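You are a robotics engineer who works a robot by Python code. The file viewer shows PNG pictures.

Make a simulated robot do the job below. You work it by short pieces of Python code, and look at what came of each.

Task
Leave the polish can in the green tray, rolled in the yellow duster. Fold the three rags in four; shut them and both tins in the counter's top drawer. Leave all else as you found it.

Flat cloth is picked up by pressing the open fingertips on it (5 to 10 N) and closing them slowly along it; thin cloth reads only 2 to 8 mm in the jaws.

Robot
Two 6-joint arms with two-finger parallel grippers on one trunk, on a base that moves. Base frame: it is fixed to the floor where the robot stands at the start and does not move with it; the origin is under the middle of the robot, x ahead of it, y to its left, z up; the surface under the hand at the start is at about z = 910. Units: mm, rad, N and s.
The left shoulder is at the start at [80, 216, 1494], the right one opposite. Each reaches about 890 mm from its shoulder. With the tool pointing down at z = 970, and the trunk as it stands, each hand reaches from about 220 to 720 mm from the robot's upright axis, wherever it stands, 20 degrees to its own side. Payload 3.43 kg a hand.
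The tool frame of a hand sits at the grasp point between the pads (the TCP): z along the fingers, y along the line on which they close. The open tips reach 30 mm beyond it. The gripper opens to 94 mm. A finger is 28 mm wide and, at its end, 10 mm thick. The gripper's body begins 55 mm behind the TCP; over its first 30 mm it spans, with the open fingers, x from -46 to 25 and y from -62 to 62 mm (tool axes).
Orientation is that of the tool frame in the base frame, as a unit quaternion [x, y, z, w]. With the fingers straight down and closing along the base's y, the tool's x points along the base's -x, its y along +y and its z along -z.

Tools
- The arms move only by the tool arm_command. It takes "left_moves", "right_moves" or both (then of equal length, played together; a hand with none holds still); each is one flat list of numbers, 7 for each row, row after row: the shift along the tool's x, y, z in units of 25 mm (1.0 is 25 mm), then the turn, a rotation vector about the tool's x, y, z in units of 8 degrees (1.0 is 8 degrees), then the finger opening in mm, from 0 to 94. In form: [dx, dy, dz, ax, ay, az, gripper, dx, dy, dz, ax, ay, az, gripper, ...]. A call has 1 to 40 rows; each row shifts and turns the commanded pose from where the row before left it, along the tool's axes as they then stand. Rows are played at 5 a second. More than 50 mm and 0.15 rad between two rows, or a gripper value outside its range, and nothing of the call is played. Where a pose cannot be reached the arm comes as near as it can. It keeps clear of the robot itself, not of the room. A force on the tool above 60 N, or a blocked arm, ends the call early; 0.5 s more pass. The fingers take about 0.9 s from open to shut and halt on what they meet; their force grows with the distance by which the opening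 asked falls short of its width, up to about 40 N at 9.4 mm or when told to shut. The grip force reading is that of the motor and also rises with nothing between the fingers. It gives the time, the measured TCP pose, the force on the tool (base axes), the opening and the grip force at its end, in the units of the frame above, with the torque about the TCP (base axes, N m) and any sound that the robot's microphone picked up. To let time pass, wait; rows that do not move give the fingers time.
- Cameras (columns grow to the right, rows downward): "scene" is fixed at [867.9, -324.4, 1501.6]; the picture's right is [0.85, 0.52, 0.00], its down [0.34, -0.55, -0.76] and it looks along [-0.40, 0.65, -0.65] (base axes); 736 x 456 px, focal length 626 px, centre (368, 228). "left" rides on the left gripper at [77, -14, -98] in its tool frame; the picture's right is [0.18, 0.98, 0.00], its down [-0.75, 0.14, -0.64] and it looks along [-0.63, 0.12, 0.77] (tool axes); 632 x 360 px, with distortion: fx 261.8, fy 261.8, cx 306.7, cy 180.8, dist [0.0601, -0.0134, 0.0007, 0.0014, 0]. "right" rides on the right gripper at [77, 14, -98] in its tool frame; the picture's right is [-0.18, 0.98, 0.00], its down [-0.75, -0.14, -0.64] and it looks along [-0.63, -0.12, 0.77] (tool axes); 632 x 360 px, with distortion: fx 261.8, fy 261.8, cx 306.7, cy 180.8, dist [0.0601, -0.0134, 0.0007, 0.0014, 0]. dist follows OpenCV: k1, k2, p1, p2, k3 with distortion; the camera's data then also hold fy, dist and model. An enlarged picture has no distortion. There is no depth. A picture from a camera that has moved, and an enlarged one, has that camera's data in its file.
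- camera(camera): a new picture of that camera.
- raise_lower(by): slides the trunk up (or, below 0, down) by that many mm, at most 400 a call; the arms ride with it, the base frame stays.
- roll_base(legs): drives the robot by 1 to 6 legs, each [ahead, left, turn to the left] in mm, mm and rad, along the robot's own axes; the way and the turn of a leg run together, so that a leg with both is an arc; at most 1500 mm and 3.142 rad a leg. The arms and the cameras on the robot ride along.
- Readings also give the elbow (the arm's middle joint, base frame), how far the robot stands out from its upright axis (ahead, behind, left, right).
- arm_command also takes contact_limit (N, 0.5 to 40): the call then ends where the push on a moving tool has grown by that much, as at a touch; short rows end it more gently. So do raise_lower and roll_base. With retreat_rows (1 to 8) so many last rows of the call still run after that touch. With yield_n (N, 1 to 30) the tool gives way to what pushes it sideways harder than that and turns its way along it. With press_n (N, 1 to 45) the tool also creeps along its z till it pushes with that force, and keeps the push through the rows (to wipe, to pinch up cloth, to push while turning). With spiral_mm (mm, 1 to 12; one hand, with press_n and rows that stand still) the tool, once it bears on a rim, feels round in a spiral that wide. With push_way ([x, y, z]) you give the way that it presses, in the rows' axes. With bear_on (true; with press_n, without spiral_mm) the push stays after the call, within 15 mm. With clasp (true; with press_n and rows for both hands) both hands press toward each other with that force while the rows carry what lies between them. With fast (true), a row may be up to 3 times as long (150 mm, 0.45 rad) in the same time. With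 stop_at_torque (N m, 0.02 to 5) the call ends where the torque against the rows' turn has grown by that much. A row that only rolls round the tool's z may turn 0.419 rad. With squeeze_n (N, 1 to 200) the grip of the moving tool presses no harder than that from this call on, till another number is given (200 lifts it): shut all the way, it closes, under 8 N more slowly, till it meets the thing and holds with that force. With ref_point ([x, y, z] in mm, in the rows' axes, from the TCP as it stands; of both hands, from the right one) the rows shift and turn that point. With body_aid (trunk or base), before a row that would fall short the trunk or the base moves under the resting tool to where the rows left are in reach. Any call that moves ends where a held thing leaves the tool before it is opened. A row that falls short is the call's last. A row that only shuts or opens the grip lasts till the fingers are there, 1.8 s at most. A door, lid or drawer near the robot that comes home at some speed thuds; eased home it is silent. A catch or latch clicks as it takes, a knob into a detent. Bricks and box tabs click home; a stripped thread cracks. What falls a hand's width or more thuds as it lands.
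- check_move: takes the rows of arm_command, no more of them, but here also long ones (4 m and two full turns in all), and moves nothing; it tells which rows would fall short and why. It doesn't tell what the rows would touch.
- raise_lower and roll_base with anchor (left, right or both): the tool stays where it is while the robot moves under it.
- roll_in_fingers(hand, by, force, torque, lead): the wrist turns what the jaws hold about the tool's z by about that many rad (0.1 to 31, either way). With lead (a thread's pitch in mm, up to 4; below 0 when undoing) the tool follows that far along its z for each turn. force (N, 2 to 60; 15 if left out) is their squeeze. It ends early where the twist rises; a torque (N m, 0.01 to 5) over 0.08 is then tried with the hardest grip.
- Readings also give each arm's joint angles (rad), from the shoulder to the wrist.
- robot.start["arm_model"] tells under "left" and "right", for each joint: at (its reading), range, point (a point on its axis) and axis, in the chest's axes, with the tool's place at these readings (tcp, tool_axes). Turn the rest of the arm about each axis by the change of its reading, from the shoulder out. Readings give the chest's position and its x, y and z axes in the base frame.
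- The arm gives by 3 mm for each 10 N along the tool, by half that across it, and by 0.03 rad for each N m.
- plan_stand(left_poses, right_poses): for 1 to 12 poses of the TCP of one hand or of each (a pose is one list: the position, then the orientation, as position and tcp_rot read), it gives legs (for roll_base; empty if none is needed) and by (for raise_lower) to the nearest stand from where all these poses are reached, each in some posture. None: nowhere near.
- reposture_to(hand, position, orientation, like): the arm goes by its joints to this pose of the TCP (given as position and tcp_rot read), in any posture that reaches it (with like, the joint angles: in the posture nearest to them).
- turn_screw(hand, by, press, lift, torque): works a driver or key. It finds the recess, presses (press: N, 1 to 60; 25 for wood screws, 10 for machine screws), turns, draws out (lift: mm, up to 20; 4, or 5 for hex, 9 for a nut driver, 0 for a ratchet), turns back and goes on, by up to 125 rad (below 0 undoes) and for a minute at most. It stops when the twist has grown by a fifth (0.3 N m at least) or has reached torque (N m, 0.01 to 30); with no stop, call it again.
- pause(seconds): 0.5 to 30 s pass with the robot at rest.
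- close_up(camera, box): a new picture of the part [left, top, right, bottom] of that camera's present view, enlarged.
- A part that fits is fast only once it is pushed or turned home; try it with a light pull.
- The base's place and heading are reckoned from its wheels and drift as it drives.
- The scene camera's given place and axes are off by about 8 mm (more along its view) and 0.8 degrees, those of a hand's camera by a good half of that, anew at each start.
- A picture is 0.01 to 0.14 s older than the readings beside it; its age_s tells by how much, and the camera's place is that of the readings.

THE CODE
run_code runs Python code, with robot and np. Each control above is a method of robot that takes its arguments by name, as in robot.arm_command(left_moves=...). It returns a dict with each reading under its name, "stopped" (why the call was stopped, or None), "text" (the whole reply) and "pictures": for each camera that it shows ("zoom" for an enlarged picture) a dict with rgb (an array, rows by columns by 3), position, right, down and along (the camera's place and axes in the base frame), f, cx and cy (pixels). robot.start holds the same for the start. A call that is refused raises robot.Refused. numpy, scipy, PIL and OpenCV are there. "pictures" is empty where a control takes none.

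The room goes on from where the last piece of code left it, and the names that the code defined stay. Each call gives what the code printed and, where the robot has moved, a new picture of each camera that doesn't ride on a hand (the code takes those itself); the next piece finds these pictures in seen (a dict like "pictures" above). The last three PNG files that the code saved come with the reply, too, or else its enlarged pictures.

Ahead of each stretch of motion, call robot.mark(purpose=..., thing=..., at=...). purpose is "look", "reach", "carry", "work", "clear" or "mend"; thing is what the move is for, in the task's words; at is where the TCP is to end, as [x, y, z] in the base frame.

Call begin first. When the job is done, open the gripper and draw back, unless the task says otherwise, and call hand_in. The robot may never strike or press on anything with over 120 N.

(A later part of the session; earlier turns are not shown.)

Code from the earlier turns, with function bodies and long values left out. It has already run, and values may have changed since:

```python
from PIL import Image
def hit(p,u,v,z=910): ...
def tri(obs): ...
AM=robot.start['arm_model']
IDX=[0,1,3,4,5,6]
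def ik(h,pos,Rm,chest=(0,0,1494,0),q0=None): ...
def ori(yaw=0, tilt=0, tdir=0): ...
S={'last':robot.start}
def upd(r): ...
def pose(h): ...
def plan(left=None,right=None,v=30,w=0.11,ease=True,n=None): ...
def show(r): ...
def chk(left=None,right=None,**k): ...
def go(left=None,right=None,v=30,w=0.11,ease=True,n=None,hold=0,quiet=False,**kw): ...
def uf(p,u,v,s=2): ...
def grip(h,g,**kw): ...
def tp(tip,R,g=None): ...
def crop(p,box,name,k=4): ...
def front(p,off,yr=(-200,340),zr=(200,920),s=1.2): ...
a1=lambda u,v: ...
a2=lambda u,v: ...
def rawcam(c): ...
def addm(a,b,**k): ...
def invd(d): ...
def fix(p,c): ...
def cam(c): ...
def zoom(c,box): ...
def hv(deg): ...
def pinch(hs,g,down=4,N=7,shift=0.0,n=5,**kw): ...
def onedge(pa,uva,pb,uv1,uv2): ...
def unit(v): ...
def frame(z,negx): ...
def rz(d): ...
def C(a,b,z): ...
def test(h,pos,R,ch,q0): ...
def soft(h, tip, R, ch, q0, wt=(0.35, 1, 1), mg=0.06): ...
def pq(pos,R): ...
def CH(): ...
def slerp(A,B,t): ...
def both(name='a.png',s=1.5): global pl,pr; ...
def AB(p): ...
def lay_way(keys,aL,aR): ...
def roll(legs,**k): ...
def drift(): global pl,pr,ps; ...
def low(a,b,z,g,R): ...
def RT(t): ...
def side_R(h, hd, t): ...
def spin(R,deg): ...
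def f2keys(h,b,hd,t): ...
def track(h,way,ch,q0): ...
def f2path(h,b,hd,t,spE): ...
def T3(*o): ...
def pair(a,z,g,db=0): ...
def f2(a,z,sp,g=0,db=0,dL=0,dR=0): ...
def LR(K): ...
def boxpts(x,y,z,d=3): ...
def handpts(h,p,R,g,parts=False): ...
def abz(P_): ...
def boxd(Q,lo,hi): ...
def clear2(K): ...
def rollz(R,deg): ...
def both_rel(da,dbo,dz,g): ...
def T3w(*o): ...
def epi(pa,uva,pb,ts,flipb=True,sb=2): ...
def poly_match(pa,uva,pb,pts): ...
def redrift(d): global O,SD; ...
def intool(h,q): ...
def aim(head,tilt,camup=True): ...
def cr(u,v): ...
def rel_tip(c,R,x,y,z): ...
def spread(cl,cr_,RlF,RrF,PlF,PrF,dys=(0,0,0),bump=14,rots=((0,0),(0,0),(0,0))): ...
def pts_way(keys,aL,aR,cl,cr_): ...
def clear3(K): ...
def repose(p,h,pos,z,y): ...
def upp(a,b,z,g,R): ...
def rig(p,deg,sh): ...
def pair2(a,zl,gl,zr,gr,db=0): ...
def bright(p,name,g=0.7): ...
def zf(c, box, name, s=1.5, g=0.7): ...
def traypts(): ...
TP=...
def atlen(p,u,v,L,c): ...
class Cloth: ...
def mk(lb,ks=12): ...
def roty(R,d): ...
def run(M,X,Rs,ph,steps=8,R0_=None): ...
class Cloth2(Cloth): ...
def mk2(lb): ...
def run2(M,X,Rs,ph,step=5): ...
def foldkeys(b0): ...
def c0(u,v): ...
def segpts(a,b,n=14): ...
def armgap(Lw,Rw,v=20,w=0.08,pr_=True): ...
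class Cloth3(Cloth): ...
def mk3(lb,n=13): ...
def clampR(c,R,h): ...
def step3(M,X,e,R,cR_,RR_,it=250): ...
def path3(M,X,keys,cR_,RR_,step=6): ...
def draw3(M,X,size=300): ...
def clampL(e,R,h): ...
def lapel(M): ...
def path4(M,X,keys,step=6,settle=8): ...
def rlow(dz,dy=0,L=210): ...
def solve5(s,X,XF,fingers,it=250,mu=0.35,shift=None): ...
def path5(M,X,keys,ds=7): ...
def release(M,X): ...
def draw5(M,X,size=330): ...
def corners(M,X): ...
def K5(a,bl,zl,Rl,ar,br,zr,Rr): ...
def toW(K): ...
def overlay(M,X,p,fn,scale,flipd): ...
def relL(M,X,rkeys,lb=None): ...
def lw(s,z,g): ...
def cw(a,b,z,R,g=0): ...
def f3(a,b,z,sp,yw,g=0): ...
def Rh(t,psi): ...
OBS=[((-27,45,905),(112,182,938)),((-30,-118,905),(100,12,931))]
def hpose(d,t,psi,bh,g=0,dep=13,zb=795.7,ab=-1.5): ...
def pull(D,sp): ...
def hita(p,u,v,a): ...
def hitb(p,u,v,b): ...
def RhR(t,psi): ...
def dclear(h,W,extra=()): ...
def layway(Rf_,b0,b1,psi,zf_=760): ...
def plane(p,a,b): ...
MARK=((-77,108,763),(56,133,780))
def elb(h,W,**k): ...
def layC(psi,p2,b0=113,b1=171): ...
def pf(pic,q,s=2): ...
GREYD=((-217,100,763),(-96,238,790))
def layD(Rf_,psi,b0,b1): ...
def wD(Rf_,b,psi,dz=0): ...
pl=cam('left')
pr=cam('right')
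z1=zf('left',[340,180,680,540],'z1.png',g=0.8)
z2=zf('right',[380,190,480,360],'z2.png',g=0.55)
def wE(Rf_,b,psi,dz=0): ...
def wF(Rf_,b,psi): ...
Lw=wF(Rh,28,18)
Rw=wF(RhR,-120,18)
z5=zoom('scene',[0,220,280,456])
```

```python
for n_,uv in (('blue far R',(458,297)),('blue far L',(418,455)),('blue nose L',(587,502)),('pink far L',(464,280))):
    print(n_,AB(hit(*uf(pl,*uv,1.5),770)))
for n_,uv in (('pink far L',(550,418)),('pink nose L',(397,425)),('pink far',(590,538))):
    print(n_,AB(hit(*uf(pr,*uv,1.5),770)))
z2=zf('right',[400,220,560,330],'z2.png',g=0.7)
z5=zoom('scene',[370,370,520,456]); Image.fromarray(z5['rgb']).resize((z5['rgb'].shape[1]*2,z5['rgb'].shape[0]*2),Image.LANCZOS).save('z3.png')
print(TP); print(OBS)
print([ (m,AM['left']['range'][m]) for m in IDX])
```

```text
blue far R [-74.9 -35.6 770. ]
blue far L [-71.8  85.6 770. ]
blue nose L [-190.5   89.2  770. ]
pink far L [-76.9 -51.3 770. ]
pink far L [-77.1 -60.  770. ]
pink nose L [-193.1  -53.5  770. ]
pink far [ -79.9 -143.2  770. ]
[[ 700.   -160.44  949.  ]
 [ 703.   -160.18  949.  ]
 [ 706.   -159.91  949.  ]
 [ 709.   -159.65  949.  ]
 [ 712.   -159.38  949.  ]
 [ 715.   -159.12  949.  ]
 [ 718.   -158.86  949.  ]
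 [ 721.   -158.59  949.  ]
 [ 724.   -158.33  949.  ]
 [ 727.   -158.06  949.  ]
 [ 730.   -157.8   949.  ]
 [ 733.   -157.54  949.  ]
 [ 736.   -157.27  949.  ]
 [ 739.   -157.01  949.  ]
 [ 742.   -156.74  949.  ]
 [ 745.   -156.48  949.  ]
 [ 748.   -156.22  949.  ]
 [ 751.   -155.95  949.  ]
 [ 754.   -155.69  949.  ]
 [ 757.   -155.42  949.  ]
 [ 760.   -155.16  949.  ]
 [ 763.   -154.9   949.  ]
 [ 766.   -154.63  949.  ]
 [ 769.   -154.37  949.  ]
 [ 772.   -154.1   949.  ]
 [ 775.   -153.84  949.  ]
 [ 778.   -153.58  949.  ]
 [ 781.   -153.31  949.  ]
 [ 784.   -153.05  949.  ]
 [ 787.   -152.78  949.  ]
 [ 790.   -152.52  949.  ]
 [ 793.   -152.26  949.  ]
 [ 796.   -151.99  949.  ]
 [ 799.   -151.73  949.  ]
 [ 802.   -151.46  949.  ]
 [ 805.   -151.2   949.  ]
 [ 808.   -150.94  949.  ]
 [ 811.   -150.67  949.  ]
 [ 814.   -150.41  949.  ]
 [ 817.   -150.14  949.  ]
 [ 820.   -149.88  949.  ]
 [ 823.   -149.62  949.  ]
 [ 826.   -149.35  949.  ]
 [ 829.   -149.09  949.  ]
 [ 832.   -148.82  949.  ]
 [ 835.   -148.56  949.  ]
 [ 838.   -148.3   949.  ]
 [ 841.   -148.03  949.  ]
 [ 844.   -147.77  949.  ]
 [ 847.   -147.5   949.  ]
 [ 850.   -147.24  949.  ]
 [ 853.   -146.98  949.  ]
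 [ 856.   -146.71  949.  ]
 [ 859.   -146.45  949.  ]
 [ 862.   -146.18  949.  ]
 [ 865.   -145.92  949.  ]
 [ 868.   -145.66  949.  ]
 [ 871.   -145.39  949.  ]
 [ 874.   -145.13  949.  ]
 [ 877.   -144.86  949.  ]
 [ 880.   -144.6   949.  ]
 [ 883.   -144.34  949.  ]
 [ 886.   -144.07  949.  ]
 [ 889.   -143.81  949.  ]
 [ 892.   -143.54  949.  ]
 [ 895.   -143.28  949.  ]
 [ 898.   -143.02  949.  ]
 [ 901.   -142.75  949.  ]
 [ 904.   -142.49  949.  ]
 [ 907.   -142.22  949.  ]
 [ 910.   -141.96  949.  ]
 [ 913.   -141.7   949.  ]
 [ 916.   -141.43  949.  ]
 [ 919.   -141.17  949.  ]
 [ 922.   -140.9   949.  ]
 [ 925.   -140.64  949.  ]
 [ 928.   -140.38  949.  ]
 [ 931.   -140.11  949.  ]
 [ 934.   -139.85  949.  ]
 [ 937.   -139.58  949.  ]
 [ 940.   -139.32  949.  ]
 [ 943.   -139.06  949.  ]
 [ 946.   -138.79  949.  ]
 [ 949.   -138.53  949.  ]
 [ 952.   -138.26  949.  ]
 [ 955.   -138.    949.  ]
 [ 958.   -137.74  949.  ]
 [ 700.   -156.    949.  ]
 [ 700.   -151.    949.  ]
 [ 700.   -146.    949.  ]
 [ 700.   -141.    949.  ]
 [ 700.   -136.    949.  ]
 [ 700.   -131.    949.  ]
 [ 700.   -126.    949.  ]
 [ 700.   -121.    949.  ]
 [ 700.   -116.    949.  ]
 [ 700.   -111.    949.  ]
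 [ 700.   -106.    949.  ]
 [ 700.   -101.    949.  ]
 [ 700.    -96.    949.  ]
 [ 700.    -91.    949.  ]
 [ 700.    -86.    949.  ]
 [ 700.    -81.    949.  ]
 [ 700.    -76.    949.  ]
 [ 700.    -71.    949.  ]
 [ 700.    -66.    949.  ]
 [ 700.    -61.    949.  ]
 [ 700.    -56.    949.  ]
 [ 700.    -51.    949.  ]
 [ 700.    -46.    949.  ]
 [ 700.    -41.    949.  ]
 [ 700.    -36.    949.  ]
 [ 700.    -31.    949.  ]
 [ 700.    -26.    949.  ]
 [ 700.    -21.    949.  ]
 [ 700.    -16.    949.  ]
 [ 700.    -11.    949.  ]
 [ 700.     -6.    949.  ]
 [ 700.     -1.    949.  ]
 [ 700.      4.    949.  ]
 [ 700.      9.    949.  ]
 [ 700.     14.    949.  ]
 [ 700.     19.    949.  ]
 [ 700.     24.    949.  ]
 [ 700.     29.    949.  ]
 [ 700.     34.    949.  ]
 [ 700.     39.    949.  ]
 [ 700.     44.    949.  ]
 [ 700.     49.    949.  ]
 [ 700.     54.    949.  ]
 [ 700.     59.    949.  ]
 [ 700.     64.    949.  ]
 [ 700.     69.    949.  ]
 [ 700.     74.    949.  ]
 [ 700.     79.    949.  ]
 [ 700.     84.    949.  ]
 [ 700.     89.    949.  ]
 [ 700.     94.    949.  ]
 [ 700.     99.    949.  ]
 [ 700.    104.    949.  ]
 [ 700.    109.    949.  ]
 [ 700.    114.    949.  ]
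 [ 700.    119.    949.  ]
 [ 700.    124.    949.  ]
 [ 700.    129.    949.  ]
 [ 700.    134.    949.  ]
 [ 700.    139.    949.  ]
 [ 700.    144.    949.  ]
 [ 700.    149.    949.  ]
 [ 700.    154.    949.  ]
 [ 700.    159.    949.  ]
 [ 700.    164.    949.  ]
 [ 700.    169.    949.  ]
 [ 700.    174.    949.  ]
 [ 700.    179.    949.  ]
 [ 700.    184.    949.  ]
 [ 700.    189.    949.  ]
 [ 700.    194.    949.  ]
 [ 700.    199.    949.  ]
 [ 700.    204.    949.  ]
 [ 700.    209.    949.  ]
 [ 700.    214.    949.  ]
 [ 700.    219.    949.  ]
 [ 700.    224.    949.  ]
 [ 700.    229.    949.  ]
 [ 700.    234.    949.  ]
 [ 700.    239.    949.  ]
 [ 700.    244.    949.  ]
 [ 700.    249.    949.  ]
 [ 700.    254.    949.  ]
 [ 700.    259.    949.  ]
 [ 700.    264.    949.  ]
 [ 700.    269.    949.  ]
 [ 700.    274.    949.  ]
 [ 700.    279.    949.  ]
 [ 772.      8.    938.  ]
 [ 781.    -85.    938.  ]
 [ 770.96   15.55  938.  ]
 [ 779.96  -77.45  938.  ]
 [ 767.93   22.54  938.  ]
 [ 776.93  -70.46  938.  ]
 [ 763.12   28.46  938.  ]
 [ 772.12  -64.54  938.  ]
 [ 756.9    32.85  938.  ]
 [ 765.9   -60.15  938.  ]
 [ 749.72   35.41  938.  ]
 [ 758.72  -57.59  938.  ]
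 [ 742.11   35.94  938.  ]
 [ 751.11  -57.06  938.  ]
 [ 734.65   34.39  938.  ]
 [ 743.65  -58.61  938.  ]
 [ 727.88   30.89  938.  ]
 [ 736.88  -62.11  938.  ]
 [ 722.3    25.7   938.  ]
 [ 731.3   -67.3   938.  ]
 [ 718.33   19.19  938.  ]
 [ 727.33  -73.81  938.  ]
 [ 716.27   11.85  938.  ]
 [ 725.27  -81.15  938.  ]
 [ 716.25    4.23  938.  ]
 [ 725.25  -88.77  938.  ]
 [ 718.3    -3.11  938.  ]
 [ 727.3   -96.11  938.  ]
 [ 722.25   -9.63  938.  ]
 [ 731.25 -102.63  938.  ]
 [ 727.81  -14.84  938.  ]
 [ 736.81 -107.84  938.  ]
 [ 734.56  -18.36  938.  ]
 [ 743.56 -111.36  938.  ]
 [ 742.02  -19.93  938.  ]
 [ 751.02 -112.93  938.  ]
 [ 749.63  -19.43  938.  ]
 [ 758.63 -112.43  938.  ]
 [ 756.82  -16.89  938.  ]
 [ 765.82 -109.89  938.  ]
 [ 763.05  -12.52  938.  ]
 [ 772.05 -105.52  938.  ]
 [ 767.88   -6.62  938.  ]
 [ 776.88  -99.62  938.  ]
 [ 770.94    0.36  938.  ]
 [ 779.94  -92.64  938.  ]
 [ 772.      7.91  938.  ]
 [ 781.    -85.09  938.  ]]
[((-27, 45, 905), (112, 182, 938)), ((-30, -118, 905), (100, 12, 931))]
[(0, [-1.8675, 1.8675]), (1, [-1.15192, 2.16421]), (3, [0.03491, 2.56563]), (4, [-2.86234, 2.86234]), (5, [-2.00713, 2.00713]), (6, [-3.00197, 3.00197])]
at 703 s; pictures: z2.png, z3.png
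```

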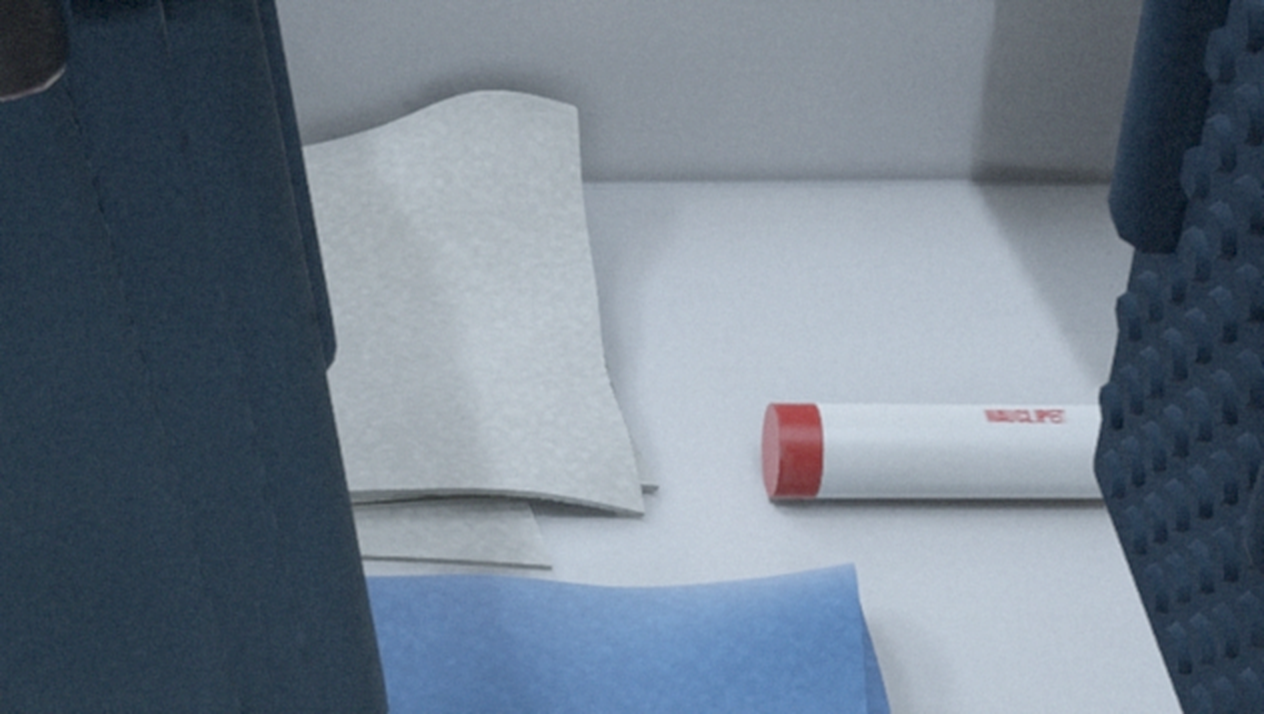

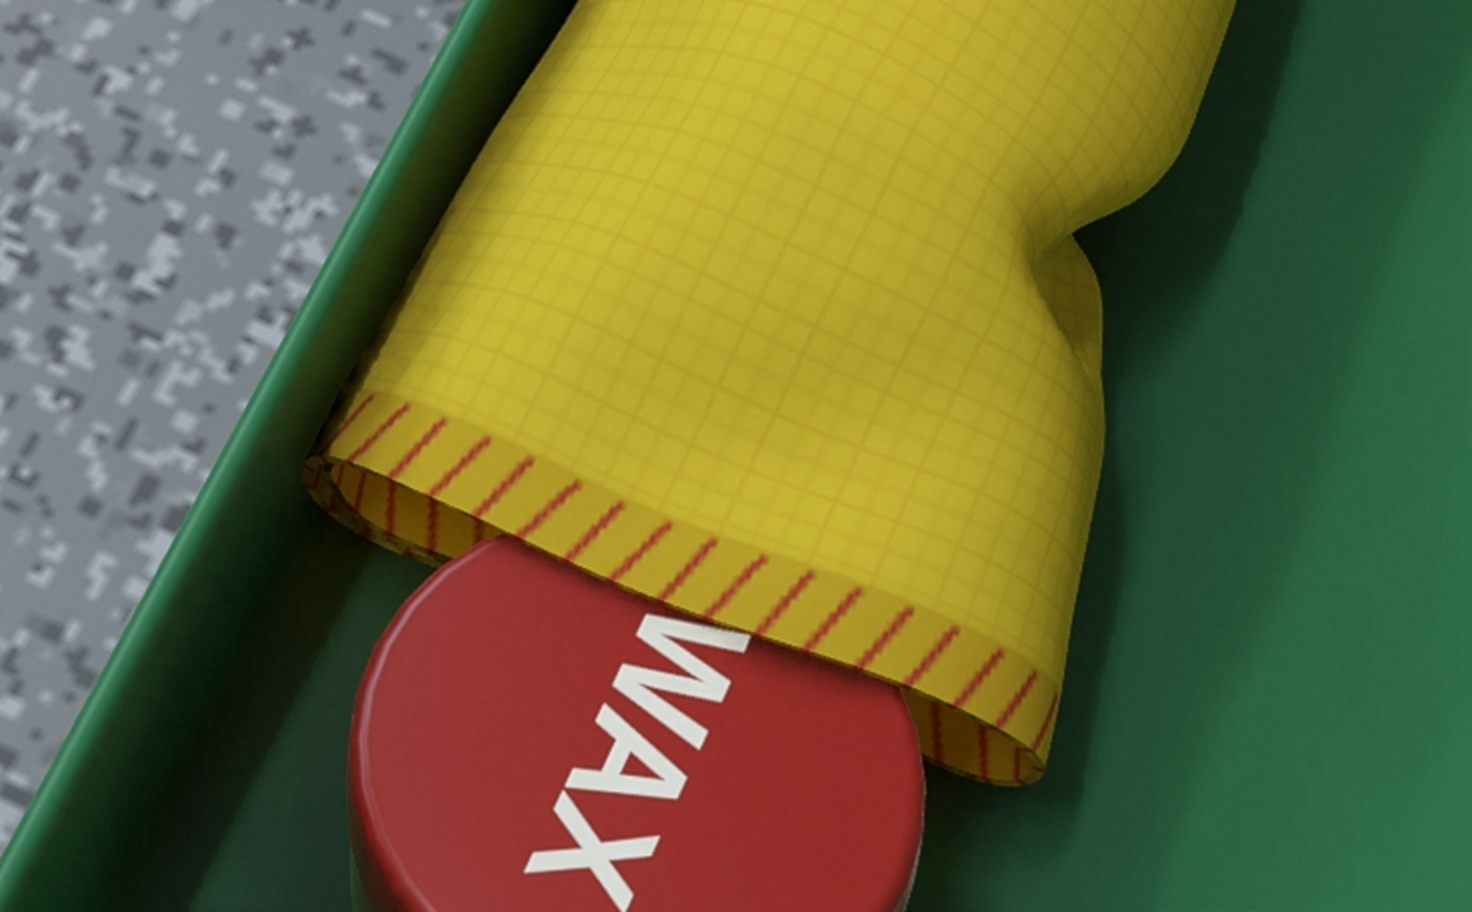

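```python
def Rt(t,hd): return ori(hd,t,hd)
Lw=[tp([330,-15,985],slerp(Rh(10,18),Rt(42,-4),0.35),58),tp([500,-55,1015],slerp(Rh(10,18),Rt(42,-4),0.75),70),tp([668,-80,1005],Rt(42,-4),80)]
Rw=[tp(C(-160,-240,960),RhR(14,14),46),tp(C(-180,-350,970),RhR(18,10),46),tp(C(-190,-420,965),RhR(20,8),46)]
r=chk(left=Lw,right=Rw,v=35,w=0.12); armgap(Lw,Rw,v=35,w=0.12)
pl_=plan(Lw,Rw,v=35,w=0.12)
dclear('left',list(zip(*pl_['left']))[::2]); dclear('right',list(zip(*pl_['right']))[::3])
ch=list(CH()); ch[2]=1290
q=np.array(S['last']['left_joint angles'])
way=[Lw[-1],tp([760,-85,930],Rt(42,-4),80),tp([766,-40,930],Rt(42,-2),80),tp([735,-80,990],Rt(42,-4),56),tp(C(60,-20,960),Rt(42,0),56),tp(C(-45,0,935),Rt(42,3),56),tp(C(-45,0,840),Rt(42,4),56),tp(C(-18,0,778),Rt(42,4),56)]
for w in way:
    q,e,el=ik('left',w[0],w[1],ch,q); wr=w[0]-205*w[1][:,2]; print(np.round(w[0]+30*w[1][:,2]),'err',round(e,1),'elbow',np.round(el-np.array(ch[:3])),'reach',round(np.linalg.norm(wr-np.array(ch[:3])-[80,216,0])),np.round(q[IDX],2))
BLUED=((-196,-38,763),(-70,90,780)); PINKD=((-198,-190,763),(-75,-50,785))
dclear('left',way[-4:],[BLUED,PINKD,GREYD,MARK])
```

```text
17 rows: every row is in reach
gap [153, 162, 179, 201, 224, 248, 272, 292, 310, 326, 342, 357, 371, 385, 398, 412, 425, 430]
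left [-151.   24.  926.] {'panel': 67, 'front': 86, 'Lw': 219, 'Rw': 212, 'floor': 152, 'slab': 117, 'rail': 163} []
left [-128.   15.  944.] {'panel': 96, 'front': 112, 'Lw': 237, 'Rw': 213, 'floor': 170, 'slab': 99, 'rail': 150} []
left [-85.  -1. 969.] {'panel': 141, 'front': 155, 'Lw': 259, 'Rw': 207, 'floor': 195, 'slab': 83, 'rail': 137} []
left [-37. -18. 987.] {'panel': 188, 'front': 198, 'Lw': 277, 'Rw': 201, 'floor': 211, 'slab': 87, 'rail': 134} []
left [  19.  -37. 1001.] {'panel': 238, 'front': 249, 'Lw': 294, 'Rw': 197, 'floor': 223, 'slab': 78, 'rail': 129} []
left [  80.  -56. 1012.] {'panel': 258, 'front': 275, 'Lw': 314, 'Rw': 195, 'floor': 233, 'slab': 86, 'rail': 126} []
left [ 144.  -72. 1015.] {'panel': 288, 'front': 299, 'Lw': 337, 'Rw': 200, 'floor': 238, 'slab': 91, 'rail': 131} []
left [ 210.  -88. 1013.] {'panel': 330, 'front': 337, 'Lw': 350, 'Rw': 230, 'floor': 237, 'slab': 90, 'rail': 130} []
left [ 274. -101. 1007.] {'panel': 369, 'front': 375, 'Lw': 370, 'Rw': 220, 'floor': 234, 'slab': 87, 'rail': 127} []
right [-150. -136.  925.] {'panel': 69, 'front': 87, 'Lw': 371, 'Rw': 91, 'floor': 152, 'slab': 118, 'rail': 164} []
right [-154. -184.  945.] {'panel': 82, 'front': 104, 'Lw': 422, 'Rw': 99, 'floor': 171, 'slab': 127, 'rail': 176} []
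right [-161. -246.  961.] {'panel': 95, 'front': 126, 'Lw': 486, 'Rw': 124, 'floor': 194, 'slab': 140, 'rail': 192} []
right [-172. -307.  968.] {'panel': 115, 'front': 154, 'Lw': 546, 'Rw': 153, 'floor': 217, 'slab': 154, 'rail': 217} []
right [-182. -361.  970.] {'panel': 148, 'front': 189, 'Lw': 599, 'Rw': 189, 'floor': 244, 'slab': 164, 'rail': 246} []
right [-188. -405.  967.] {'panel': 181, 'front': 221, 'Lw': 641, 'Rw': 221, 'floor': 270, 'slab': 170, 'rail': 273} []
[ 668.  -80. 1005.] err 0.0 elbow [ 346.  191. -245.] reach 569 [-0.1   0.73  1.39 -0.02 -1.39  0.02]
[760. -85. 930.] err 0.0 elbow [ 412.  187. -143.] reach 676 [-0.09  1.07  0.49 -0.02 -0.82  0.02]
[766. -40. 930.] err 0.0 elbow [ 419.  207. -128.] reach 679 [-0.03  1.11  0.4   0.01 -0.77 -0.01]
[735. -80. 990.] err 0.0 elbow [ 390.  190. -186.] reach 637 [-0.09  0.93  0.95 -0.01 -1.15  0.01]
[435. -12. 960.] err 0.0 elbow [ 153.  217. -356.] reach 357 [ 0.01  0.11  2.26  0.01 -1.63 -0.01]
[328.   1. 935.] err 0.0 elbow [  32.  214. -361.] reach 281 [ 0.04 -0.23  2.52 -0.   -1.56  0.01]
[328.   1. 840.] err 0.0 elbow [ -14.  213. -352.] reach 350 [ 0.02 -0.36  2.29 -0.03 -1.2   0.04]
[355.   2. 778.] err 0.0 elbow [   4.  213. -356.] reach 416 [ 0.03 -0.31  2.05 -0.03 -1.01  0.04]
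left [ 60. -20. 960.] {'panel': 172, 'front': 184, 'Lw': 248, 'Rw': 178, 'floor': 188, 'slab': 41, 'rail': 81} [197, 192, 213, 193]
left [-45.   0. 935.] {'panel': 91, 'front': 118, 'Lw': 219, 'Rw': 179, 'floor': 163, 'slab': 48, 'rail': 103} [146, 142, 155, 162]
left [-45.   0. 840.] {'panel': 15, 'front': 26, 'Lw': 183, 'Rw': 140, 'floor': 68, 'slab': 40, 'rail': 72} [53, 51, 83, 86]
left [-18.   0. 778.] {'panel': 24, 'front': 10, 'Lw': 176, 'Rw': 130, 'floor': 6, 'slab': 43, 'rail': 70} [15, 17, 51, 62]
at 703 s; pictures: scene
```

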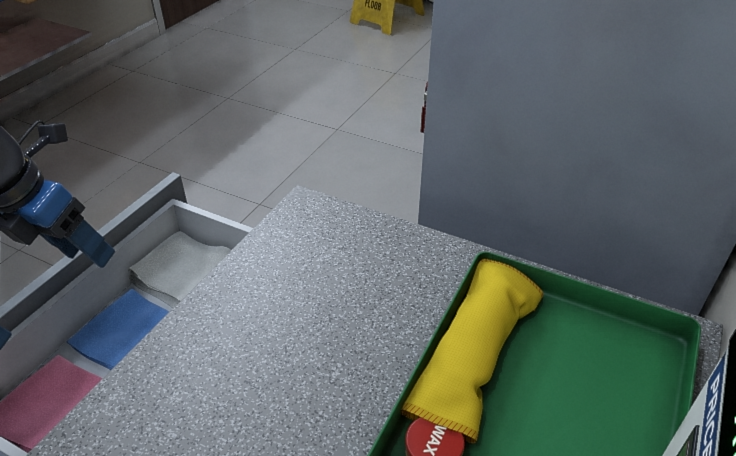

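```python
robot.mark(purpose='reach',thing='tin',at=[float(x) for x in Lw[-1][0]])
r=go(left=Lw,right=Rw,v=33,w=0.11)
both('a.png')
z2=zf('right',[250,150,700,540],'z2.png',g=0.7)
```

```text
left miss [-0.7 -1.3  1.8] ang 0.1
right miss [-0.2  0.3  0.1] ang 0.4
t 707.6 stopped: None chest [-124.5, -233.6, 1504.7]
  left [647.3, -79.9, 1029.1] z [0.67, -0.05, -0.74] y [0.07, 1.0, 0.0] F [0.1, 1.5, 0.3] open 79.1 gf 0.0
  right [202.3, -432.9, 993.0] z [0.33, 0.16, -0.93] y [-0.94, -0.07, -0.35] F [0.0, -0.5, -0.7] open 46.2 gf 0.2
   left joints allow a turn about the tool's z of [2.967, -2.967]
   right joints allow a turn about the tool's z of [4.712, -1.222]
   stops so far 2
at 708 s; pictures: scene, a.png, z2.png
```

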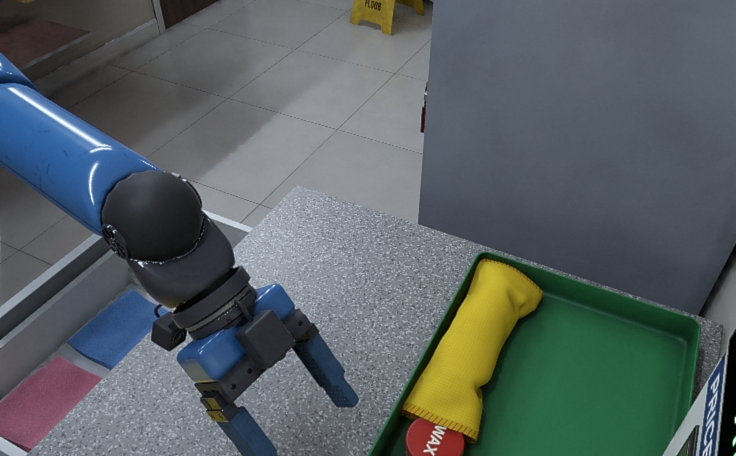

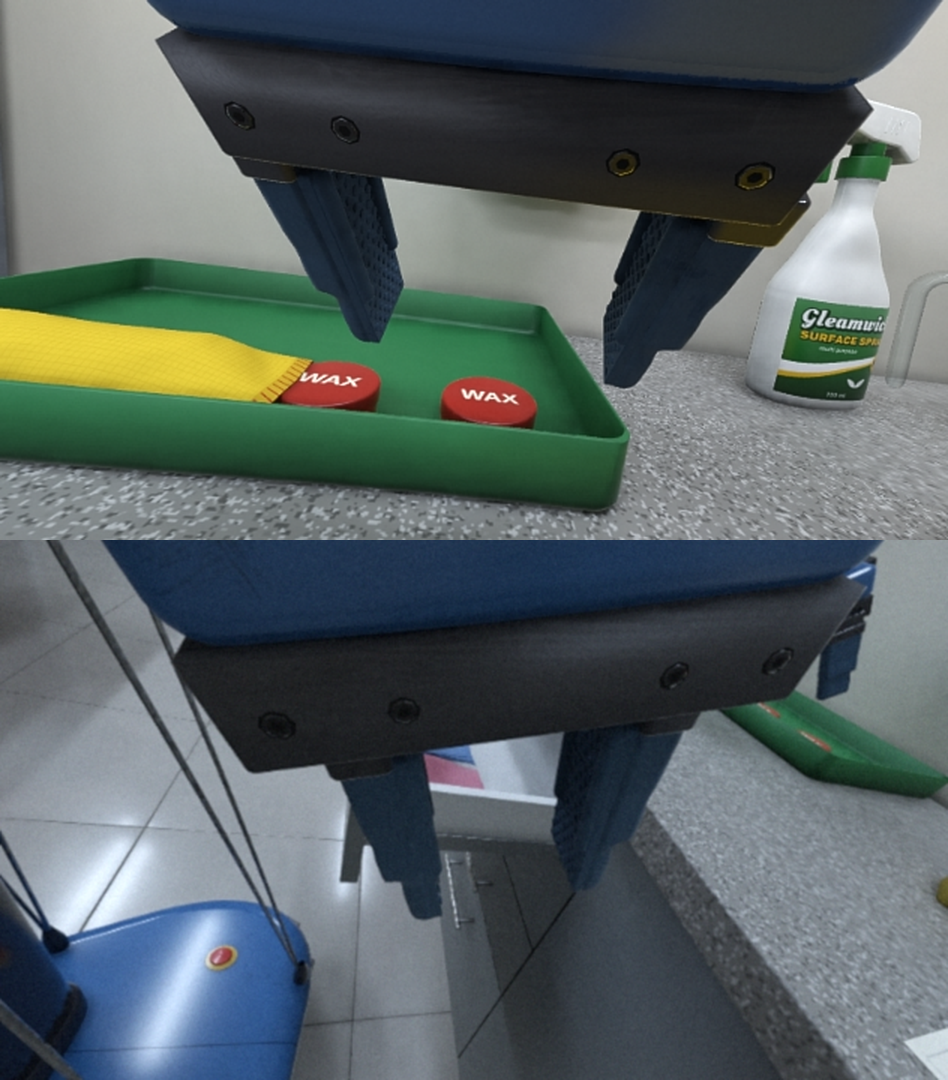

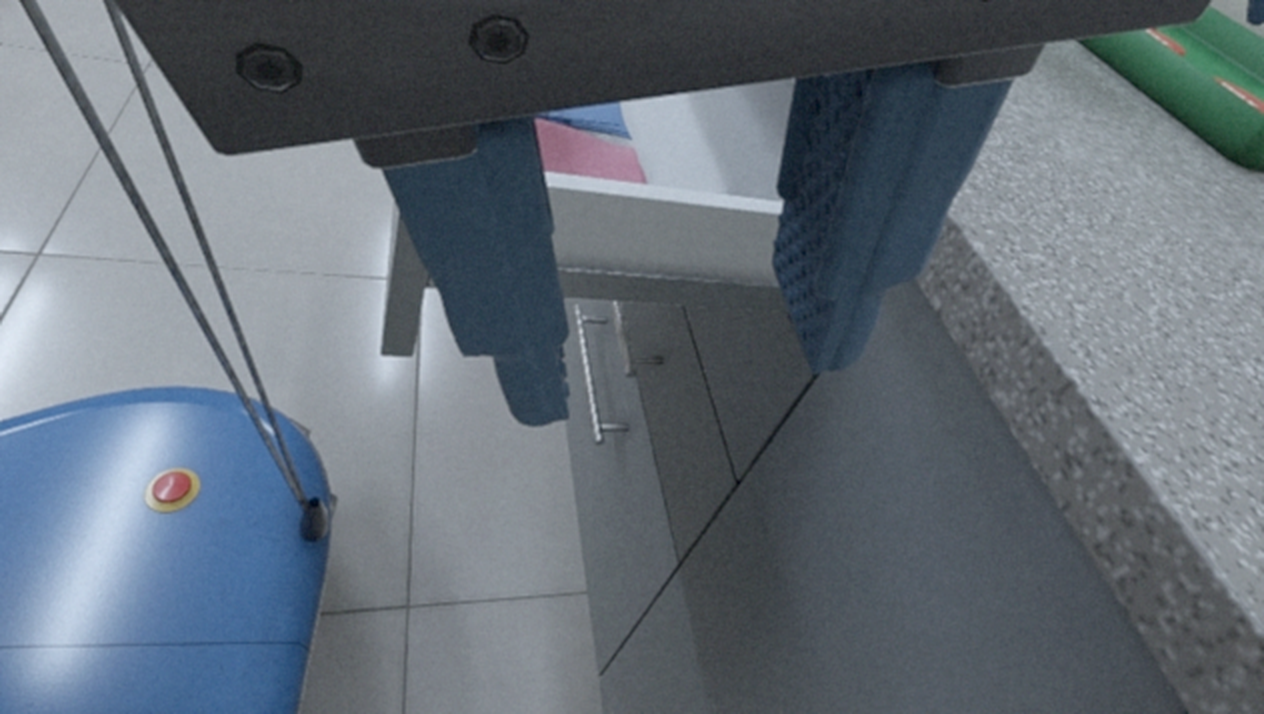

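```python
robot.mark(purpose='reach',thing='tin',at=[float(x) for x in pose('left')[0]])
r=upd(robot.raise_lower(by=-220,anchor='left')); show(r)
pl=cam('left')
z1=zf('left',[240,300,660,520],'z1.png',g=0.9)
z5=zoom('scene',[340,350,540,456]); Image.fromarray(z5['rgb']).resize((z5['rgb'].shape[1]*2,z5['rgb'].shape[0]*2),Image.LANCZOS).save('z3.png')
z2=zf('right',[700,100,948,300],'z2.png',g=0.7)
```

```text
t 711.3 stopped: None chest [-124.0, -233.7, 1284.7]
  left [647.6, -79.9, 1029.9] z [0.67, -0.05, -0.74] y [0.07, 1.0, -0.0] F [1.2, 1.2, 1.2] open 79.1 gf 0.1
  right [203.1, -433.3, 773.5] z [0.33, 0.16, -0.93] y [-0.94, -0.07, -0.35] F [-1.1, -2.1, 0.1] open 46.2 gf 0.0
   stops so far 2
at 711 s; pictures: scene, z1.png, z3.png, z2.png
```

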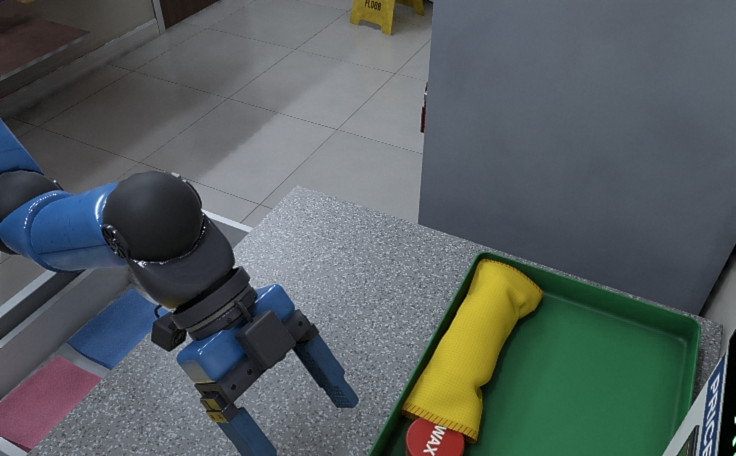

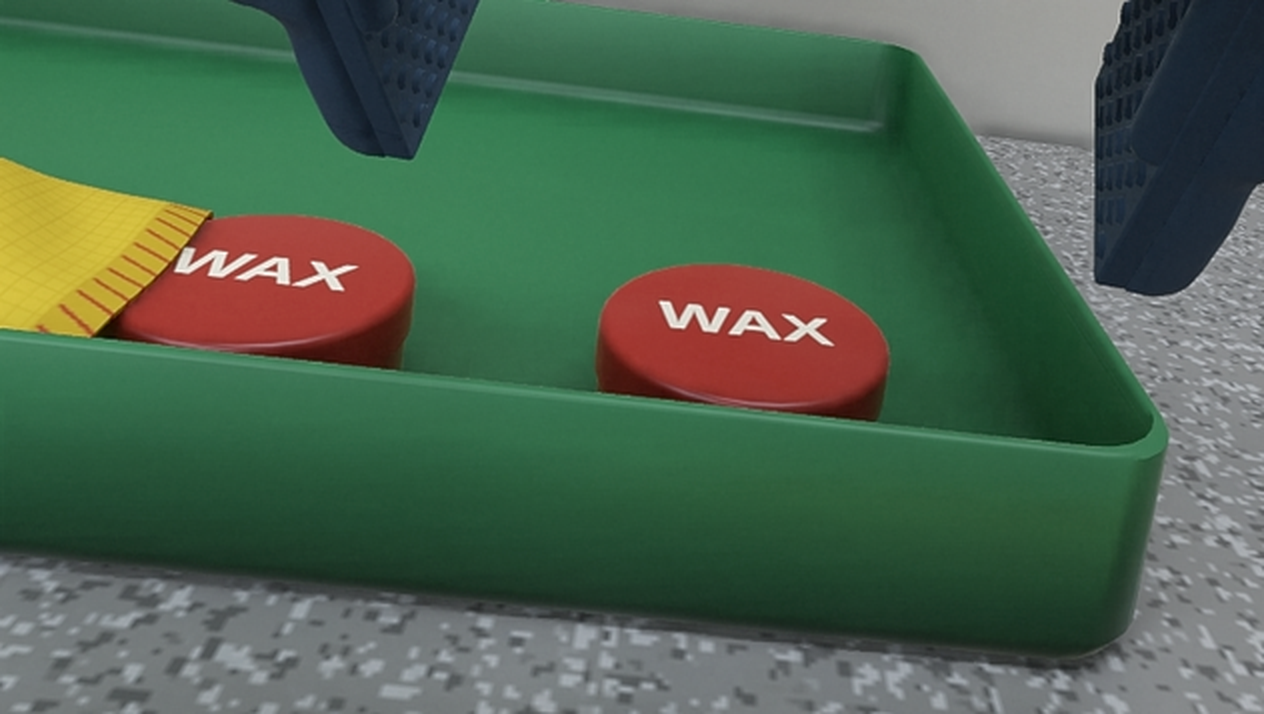

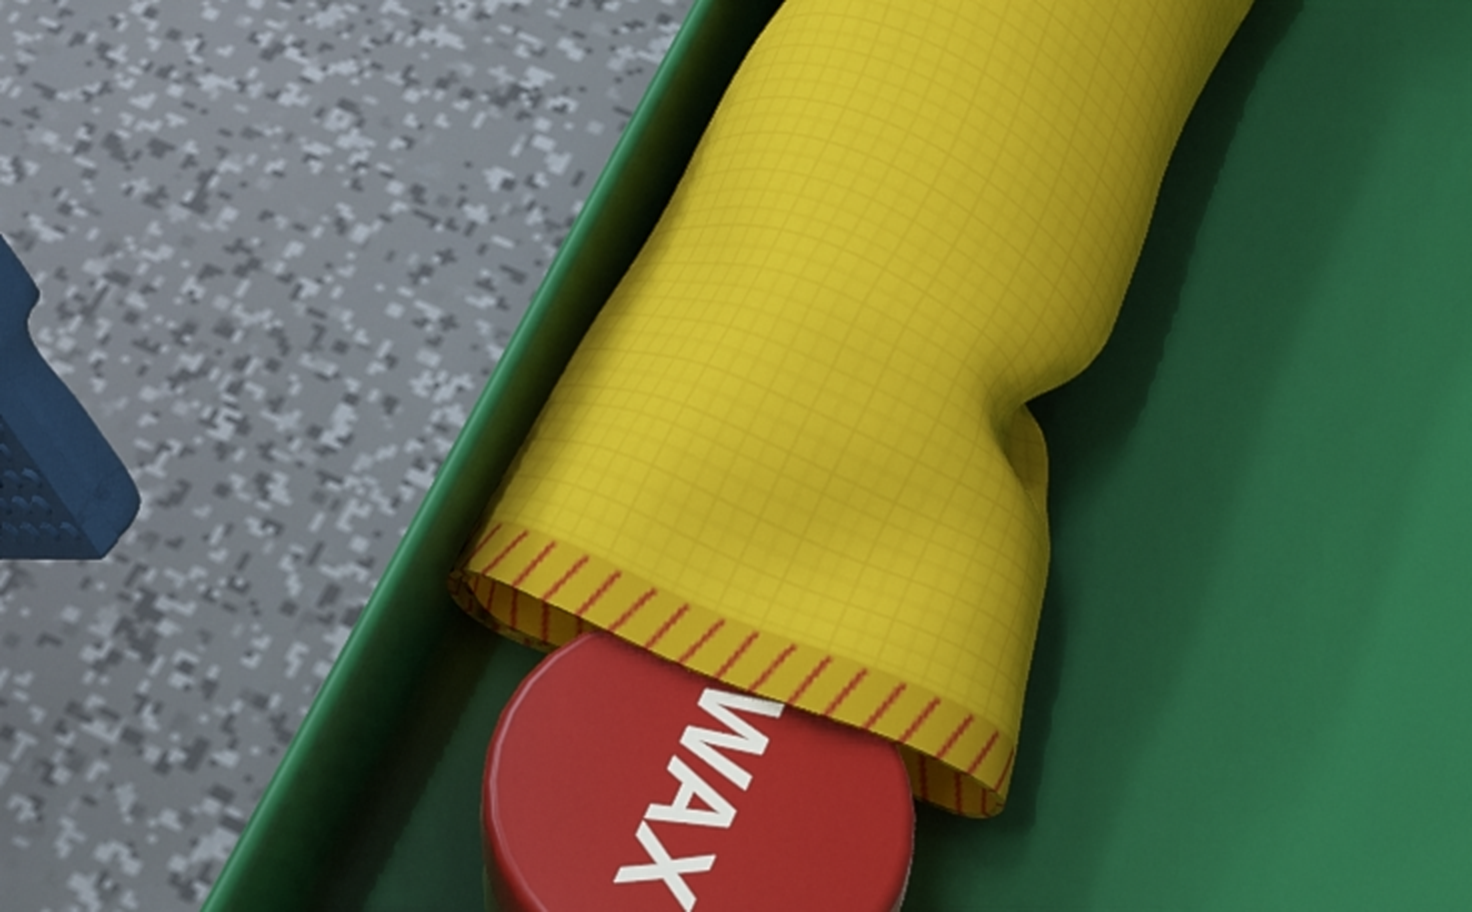

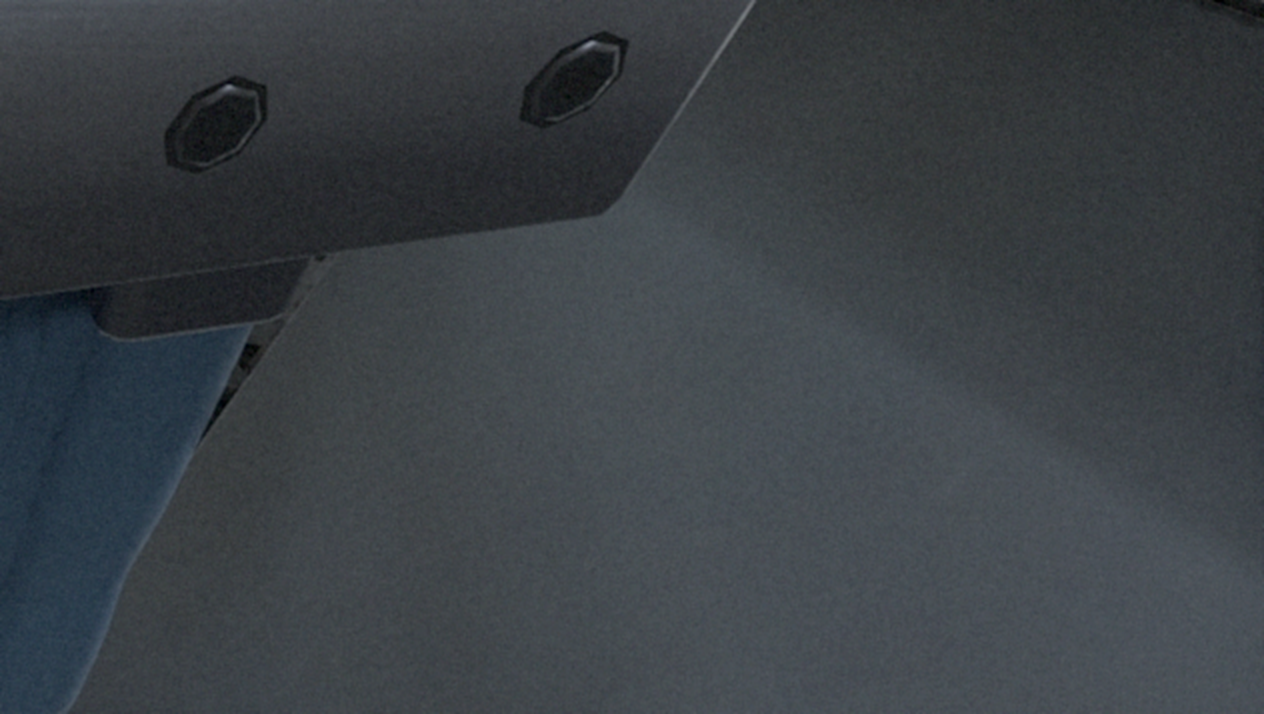

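```python
print('X of tin1',T3w((z5,672/2,872/2),uf(z1,328,276)),'A top',T3w((z5,757/2,800/2),uf(z1,281,258)),'duster far corner',T3w((z5,1005/2,790/2),uf(z1,212,213)))
def circ(p,pts,z):
    Q=np.array([hit(*uf(p,*uv),z)[:2] for uv in pts]); A=np.c_[2*Q,np.ones(len(Q))]; s=np.linalg.lstsq(A,(Q**2).sum(1),rcond=None)[0]; return s[:2].round(1),round(float(np.sqrt(s[2]+s[0]**2+s[1]**2)),1)
t2=[(600,322),(630,281),(720,264),(800,277),(868,313),(888,352),(850,392),(770,404),(680,390),(620,360)]
t1=[(230,217),(300,215),(380,234),(414,272),(390,315),(320,342),(230,348),(150,338)]
for z in (932,935,938): print(z,'tin2',circ(z1,t2,z),'tin1',circ(z1,t1,z))
for z in (946,949,952): print(z,'rim inner',[np.round(hit(*uf(z1,*uv),z)[:2]).tolist() for uv in ((100,336),(600,392),(1090,444))],'right rim inner',[np.round(hit(*uf(z1,*uv),z)[:2]).tolist() for uv in ((1148,412),(1030,230))])
print('tray foot',[np.round(hit(*uf(z1,*uv),910)[:2]).tolist() for uv in ((100,560),(600,612),(1060,657))])
for z in (949,): print('scene rim',[np.round(hit(z5,u/2,v/2,z)[:2]).tolist() for u,v in ((718,0),(470,440),(215,905))])
Q=np.array([hit(z5,u/2,v/2,938)[:2] for u,v in ((590,634),(520,690),(483,790),(492,870),(913,800),(908,860),(895,900))]); A=np.c_[2*Q,np.ones(len(Q))]; s=np.linalg.lstsq(A,(Q**2).sum(1),rcond=None)[0]; print('tin1 scene',s[:2].round(1),np.sqrt(s[2]+s[0]**2+s[1]**2).round(1))
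```

```text
X of tin1 ([745.5, -0.7, 937.8], [1.5, 1.5]) A top ([750.8, 12.7, 938.0], [0.1, 0.1]) duster far corner ([777.2, 38.3, 931.8], [2.5, 2.5])
932 tin2 (array([764. , -82.9]), 30.5) tin1 (array([754.5,  17.7]), 30.9)
935 tin2 (array([758. , -82.9]), 29.8) tin1 (array([748.7,  15.2]), 30.1)
938 tin2 (array([752. , -82.9]), 29.0) tin1 (array([743. ,  12.7]), 29.4)
946 rim inner [[699.0, 20.0], [706.0, -61.0], [714.0, -143.0]] right rim inner [[727.0, -156.0], [808.0, -149.0]]
949 rim inner [[694.0, 17.0], [701.0, -62.0], [708.0, -141.0]] right rim inner [[722.0, -154.0], [800.0, -147.0]]
952 rim inner [[689.0, 14.0], [696.0, -62.0], [703.0, -139.0]] right rim inner [[716.0, -152.0], [792.0, -145.0]]
tray foot [[695.0, 15.0], [702.0, -66.0], [709.0, -143.0]]
scene rim [[687.0, 125.0], [693.0, 36.0], [700.0, -44.0]]
tin1 scene [744.2   7.7] 29.0
at 711 s; pictures: none, as the robot has not moved
```

```python
RT=Rt(43,1)
W=[tp([722,-84,975],RT,80),tp([762.5,-84,929.5],RT,80)]
r=chk(left=W,v=16,w=0.08)
robot.mark(purpose='reach',thing='tin',at=[float(x) for x in W[-1][0]])
r=go(left=W,v=16,w=0.08)
pl=cam('left'); bright(pl,'z1.png',0.9)
z5=zoom('scene',[250,330,500,456]); Image.fromarray(z5['rgb']).resize((z5['rgb'].shape[1]*2,z5['rgb'].shape[0]*2),Image.LANCZOS).save('z3.png')
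```

```text
10 rows: every row is in reach
left miss [ 0.2  0.2 -0.6] ang 0.3
t 713.7 stopped: None chest [-123.9, -233.7, 1284.8]
  left [742.2, -84.2, 950.8] z [0.68, 0.01, -0.73] y [-0.01, 1.0, 0.0] F [0.0, 1.2, 2.1] open 79.1 gf 0.0
  right [203.1, -433.3, 772.9] z [0.33, 0.16, -0.93] y [-0.94, -0.07, -0.35] F [-1.3, -2.1, 0.1] open 46.2 gf 0.1
   left joints allow a turn about the tool's z of [3.142, -2.793]
   stops so far 2
at 714 s; pictures: scene, z1.png, z3.png
```

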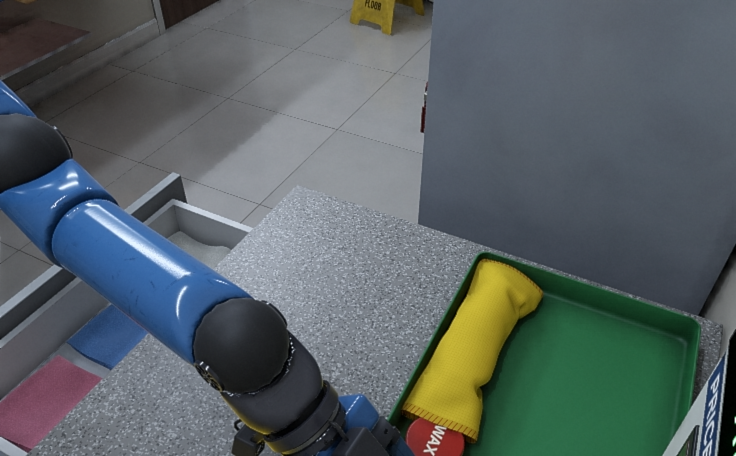

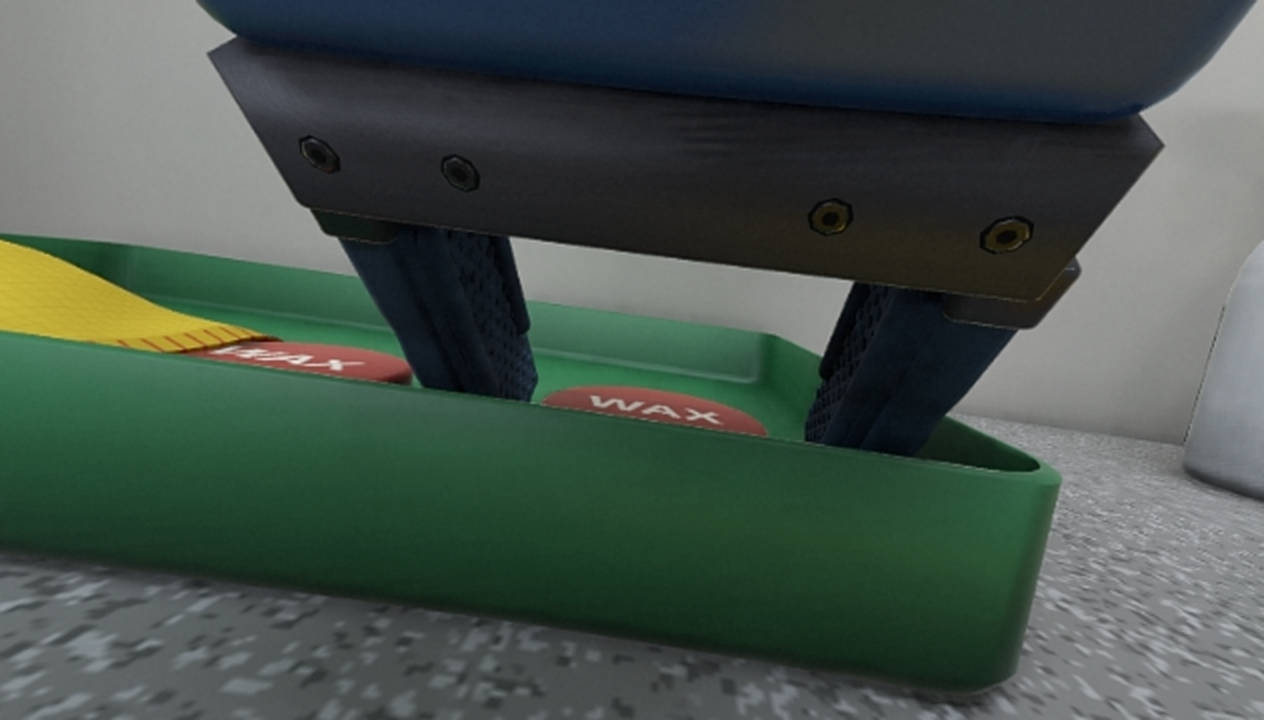

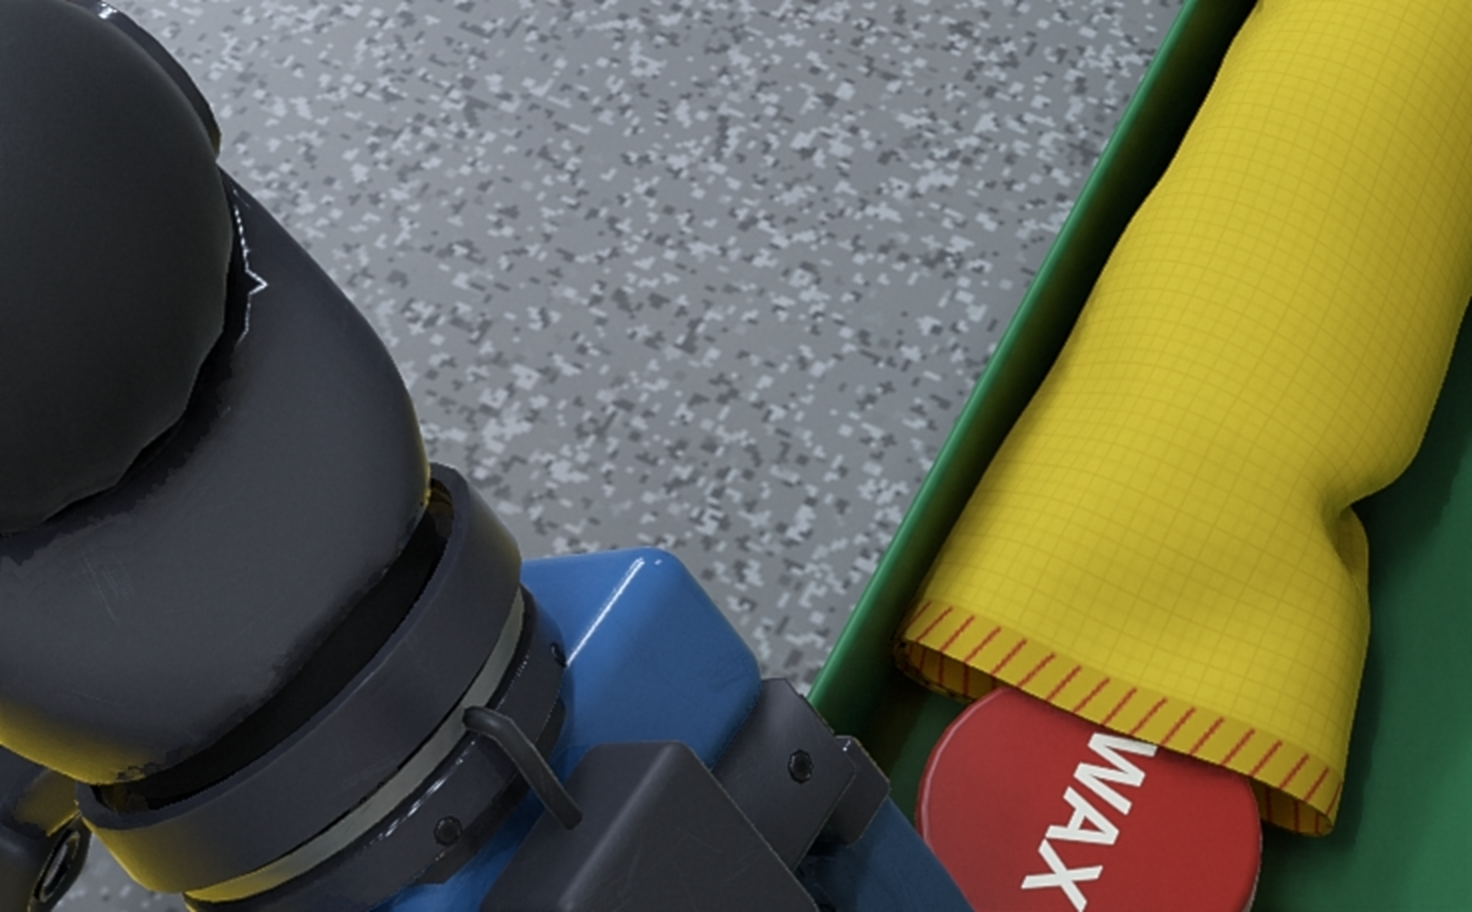

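```python
q=tri([uf(z1,746,322),uf(pl,655,409)]); print(np.round(q[0],1),np.round(q[1],1),'in tool',intool('left',q[0]))
r=grip('left',0,squeeze_n=20)
pl=cam('left'); bright(pl,'z1.png',0.9)
```

```text
[748.7 -83.1 940.6] [0. 0.] in tool [ 2.1  1.  11.9]
t 715.1 stopped: None chest [-124.3, -233.7, 1284.8]
  left [742.2, -84.6, 951.0] z [0.69, 0.01, -0.73] y [-0.01, 1.0, 0.01] F [0.8, 1.3, 1.3] open 56.4 gf 18.3
  right [202.9, -433.3, 773.0] z [0.33, 0.16, -0.93] y [-0.94, -0.07, -0.35] F [-1.2, -2.2, 0.1] open 46.2 gf 0.2
   left_mean force [0.96, 1.29, 1.35]
   right_mean force [-1.15, -2.18, 0.09]
   left joints allow a turn about the tool's z of [3.142, -2.793]
   stops so far 2
at 715 s; pictures: scene, z1.png
```

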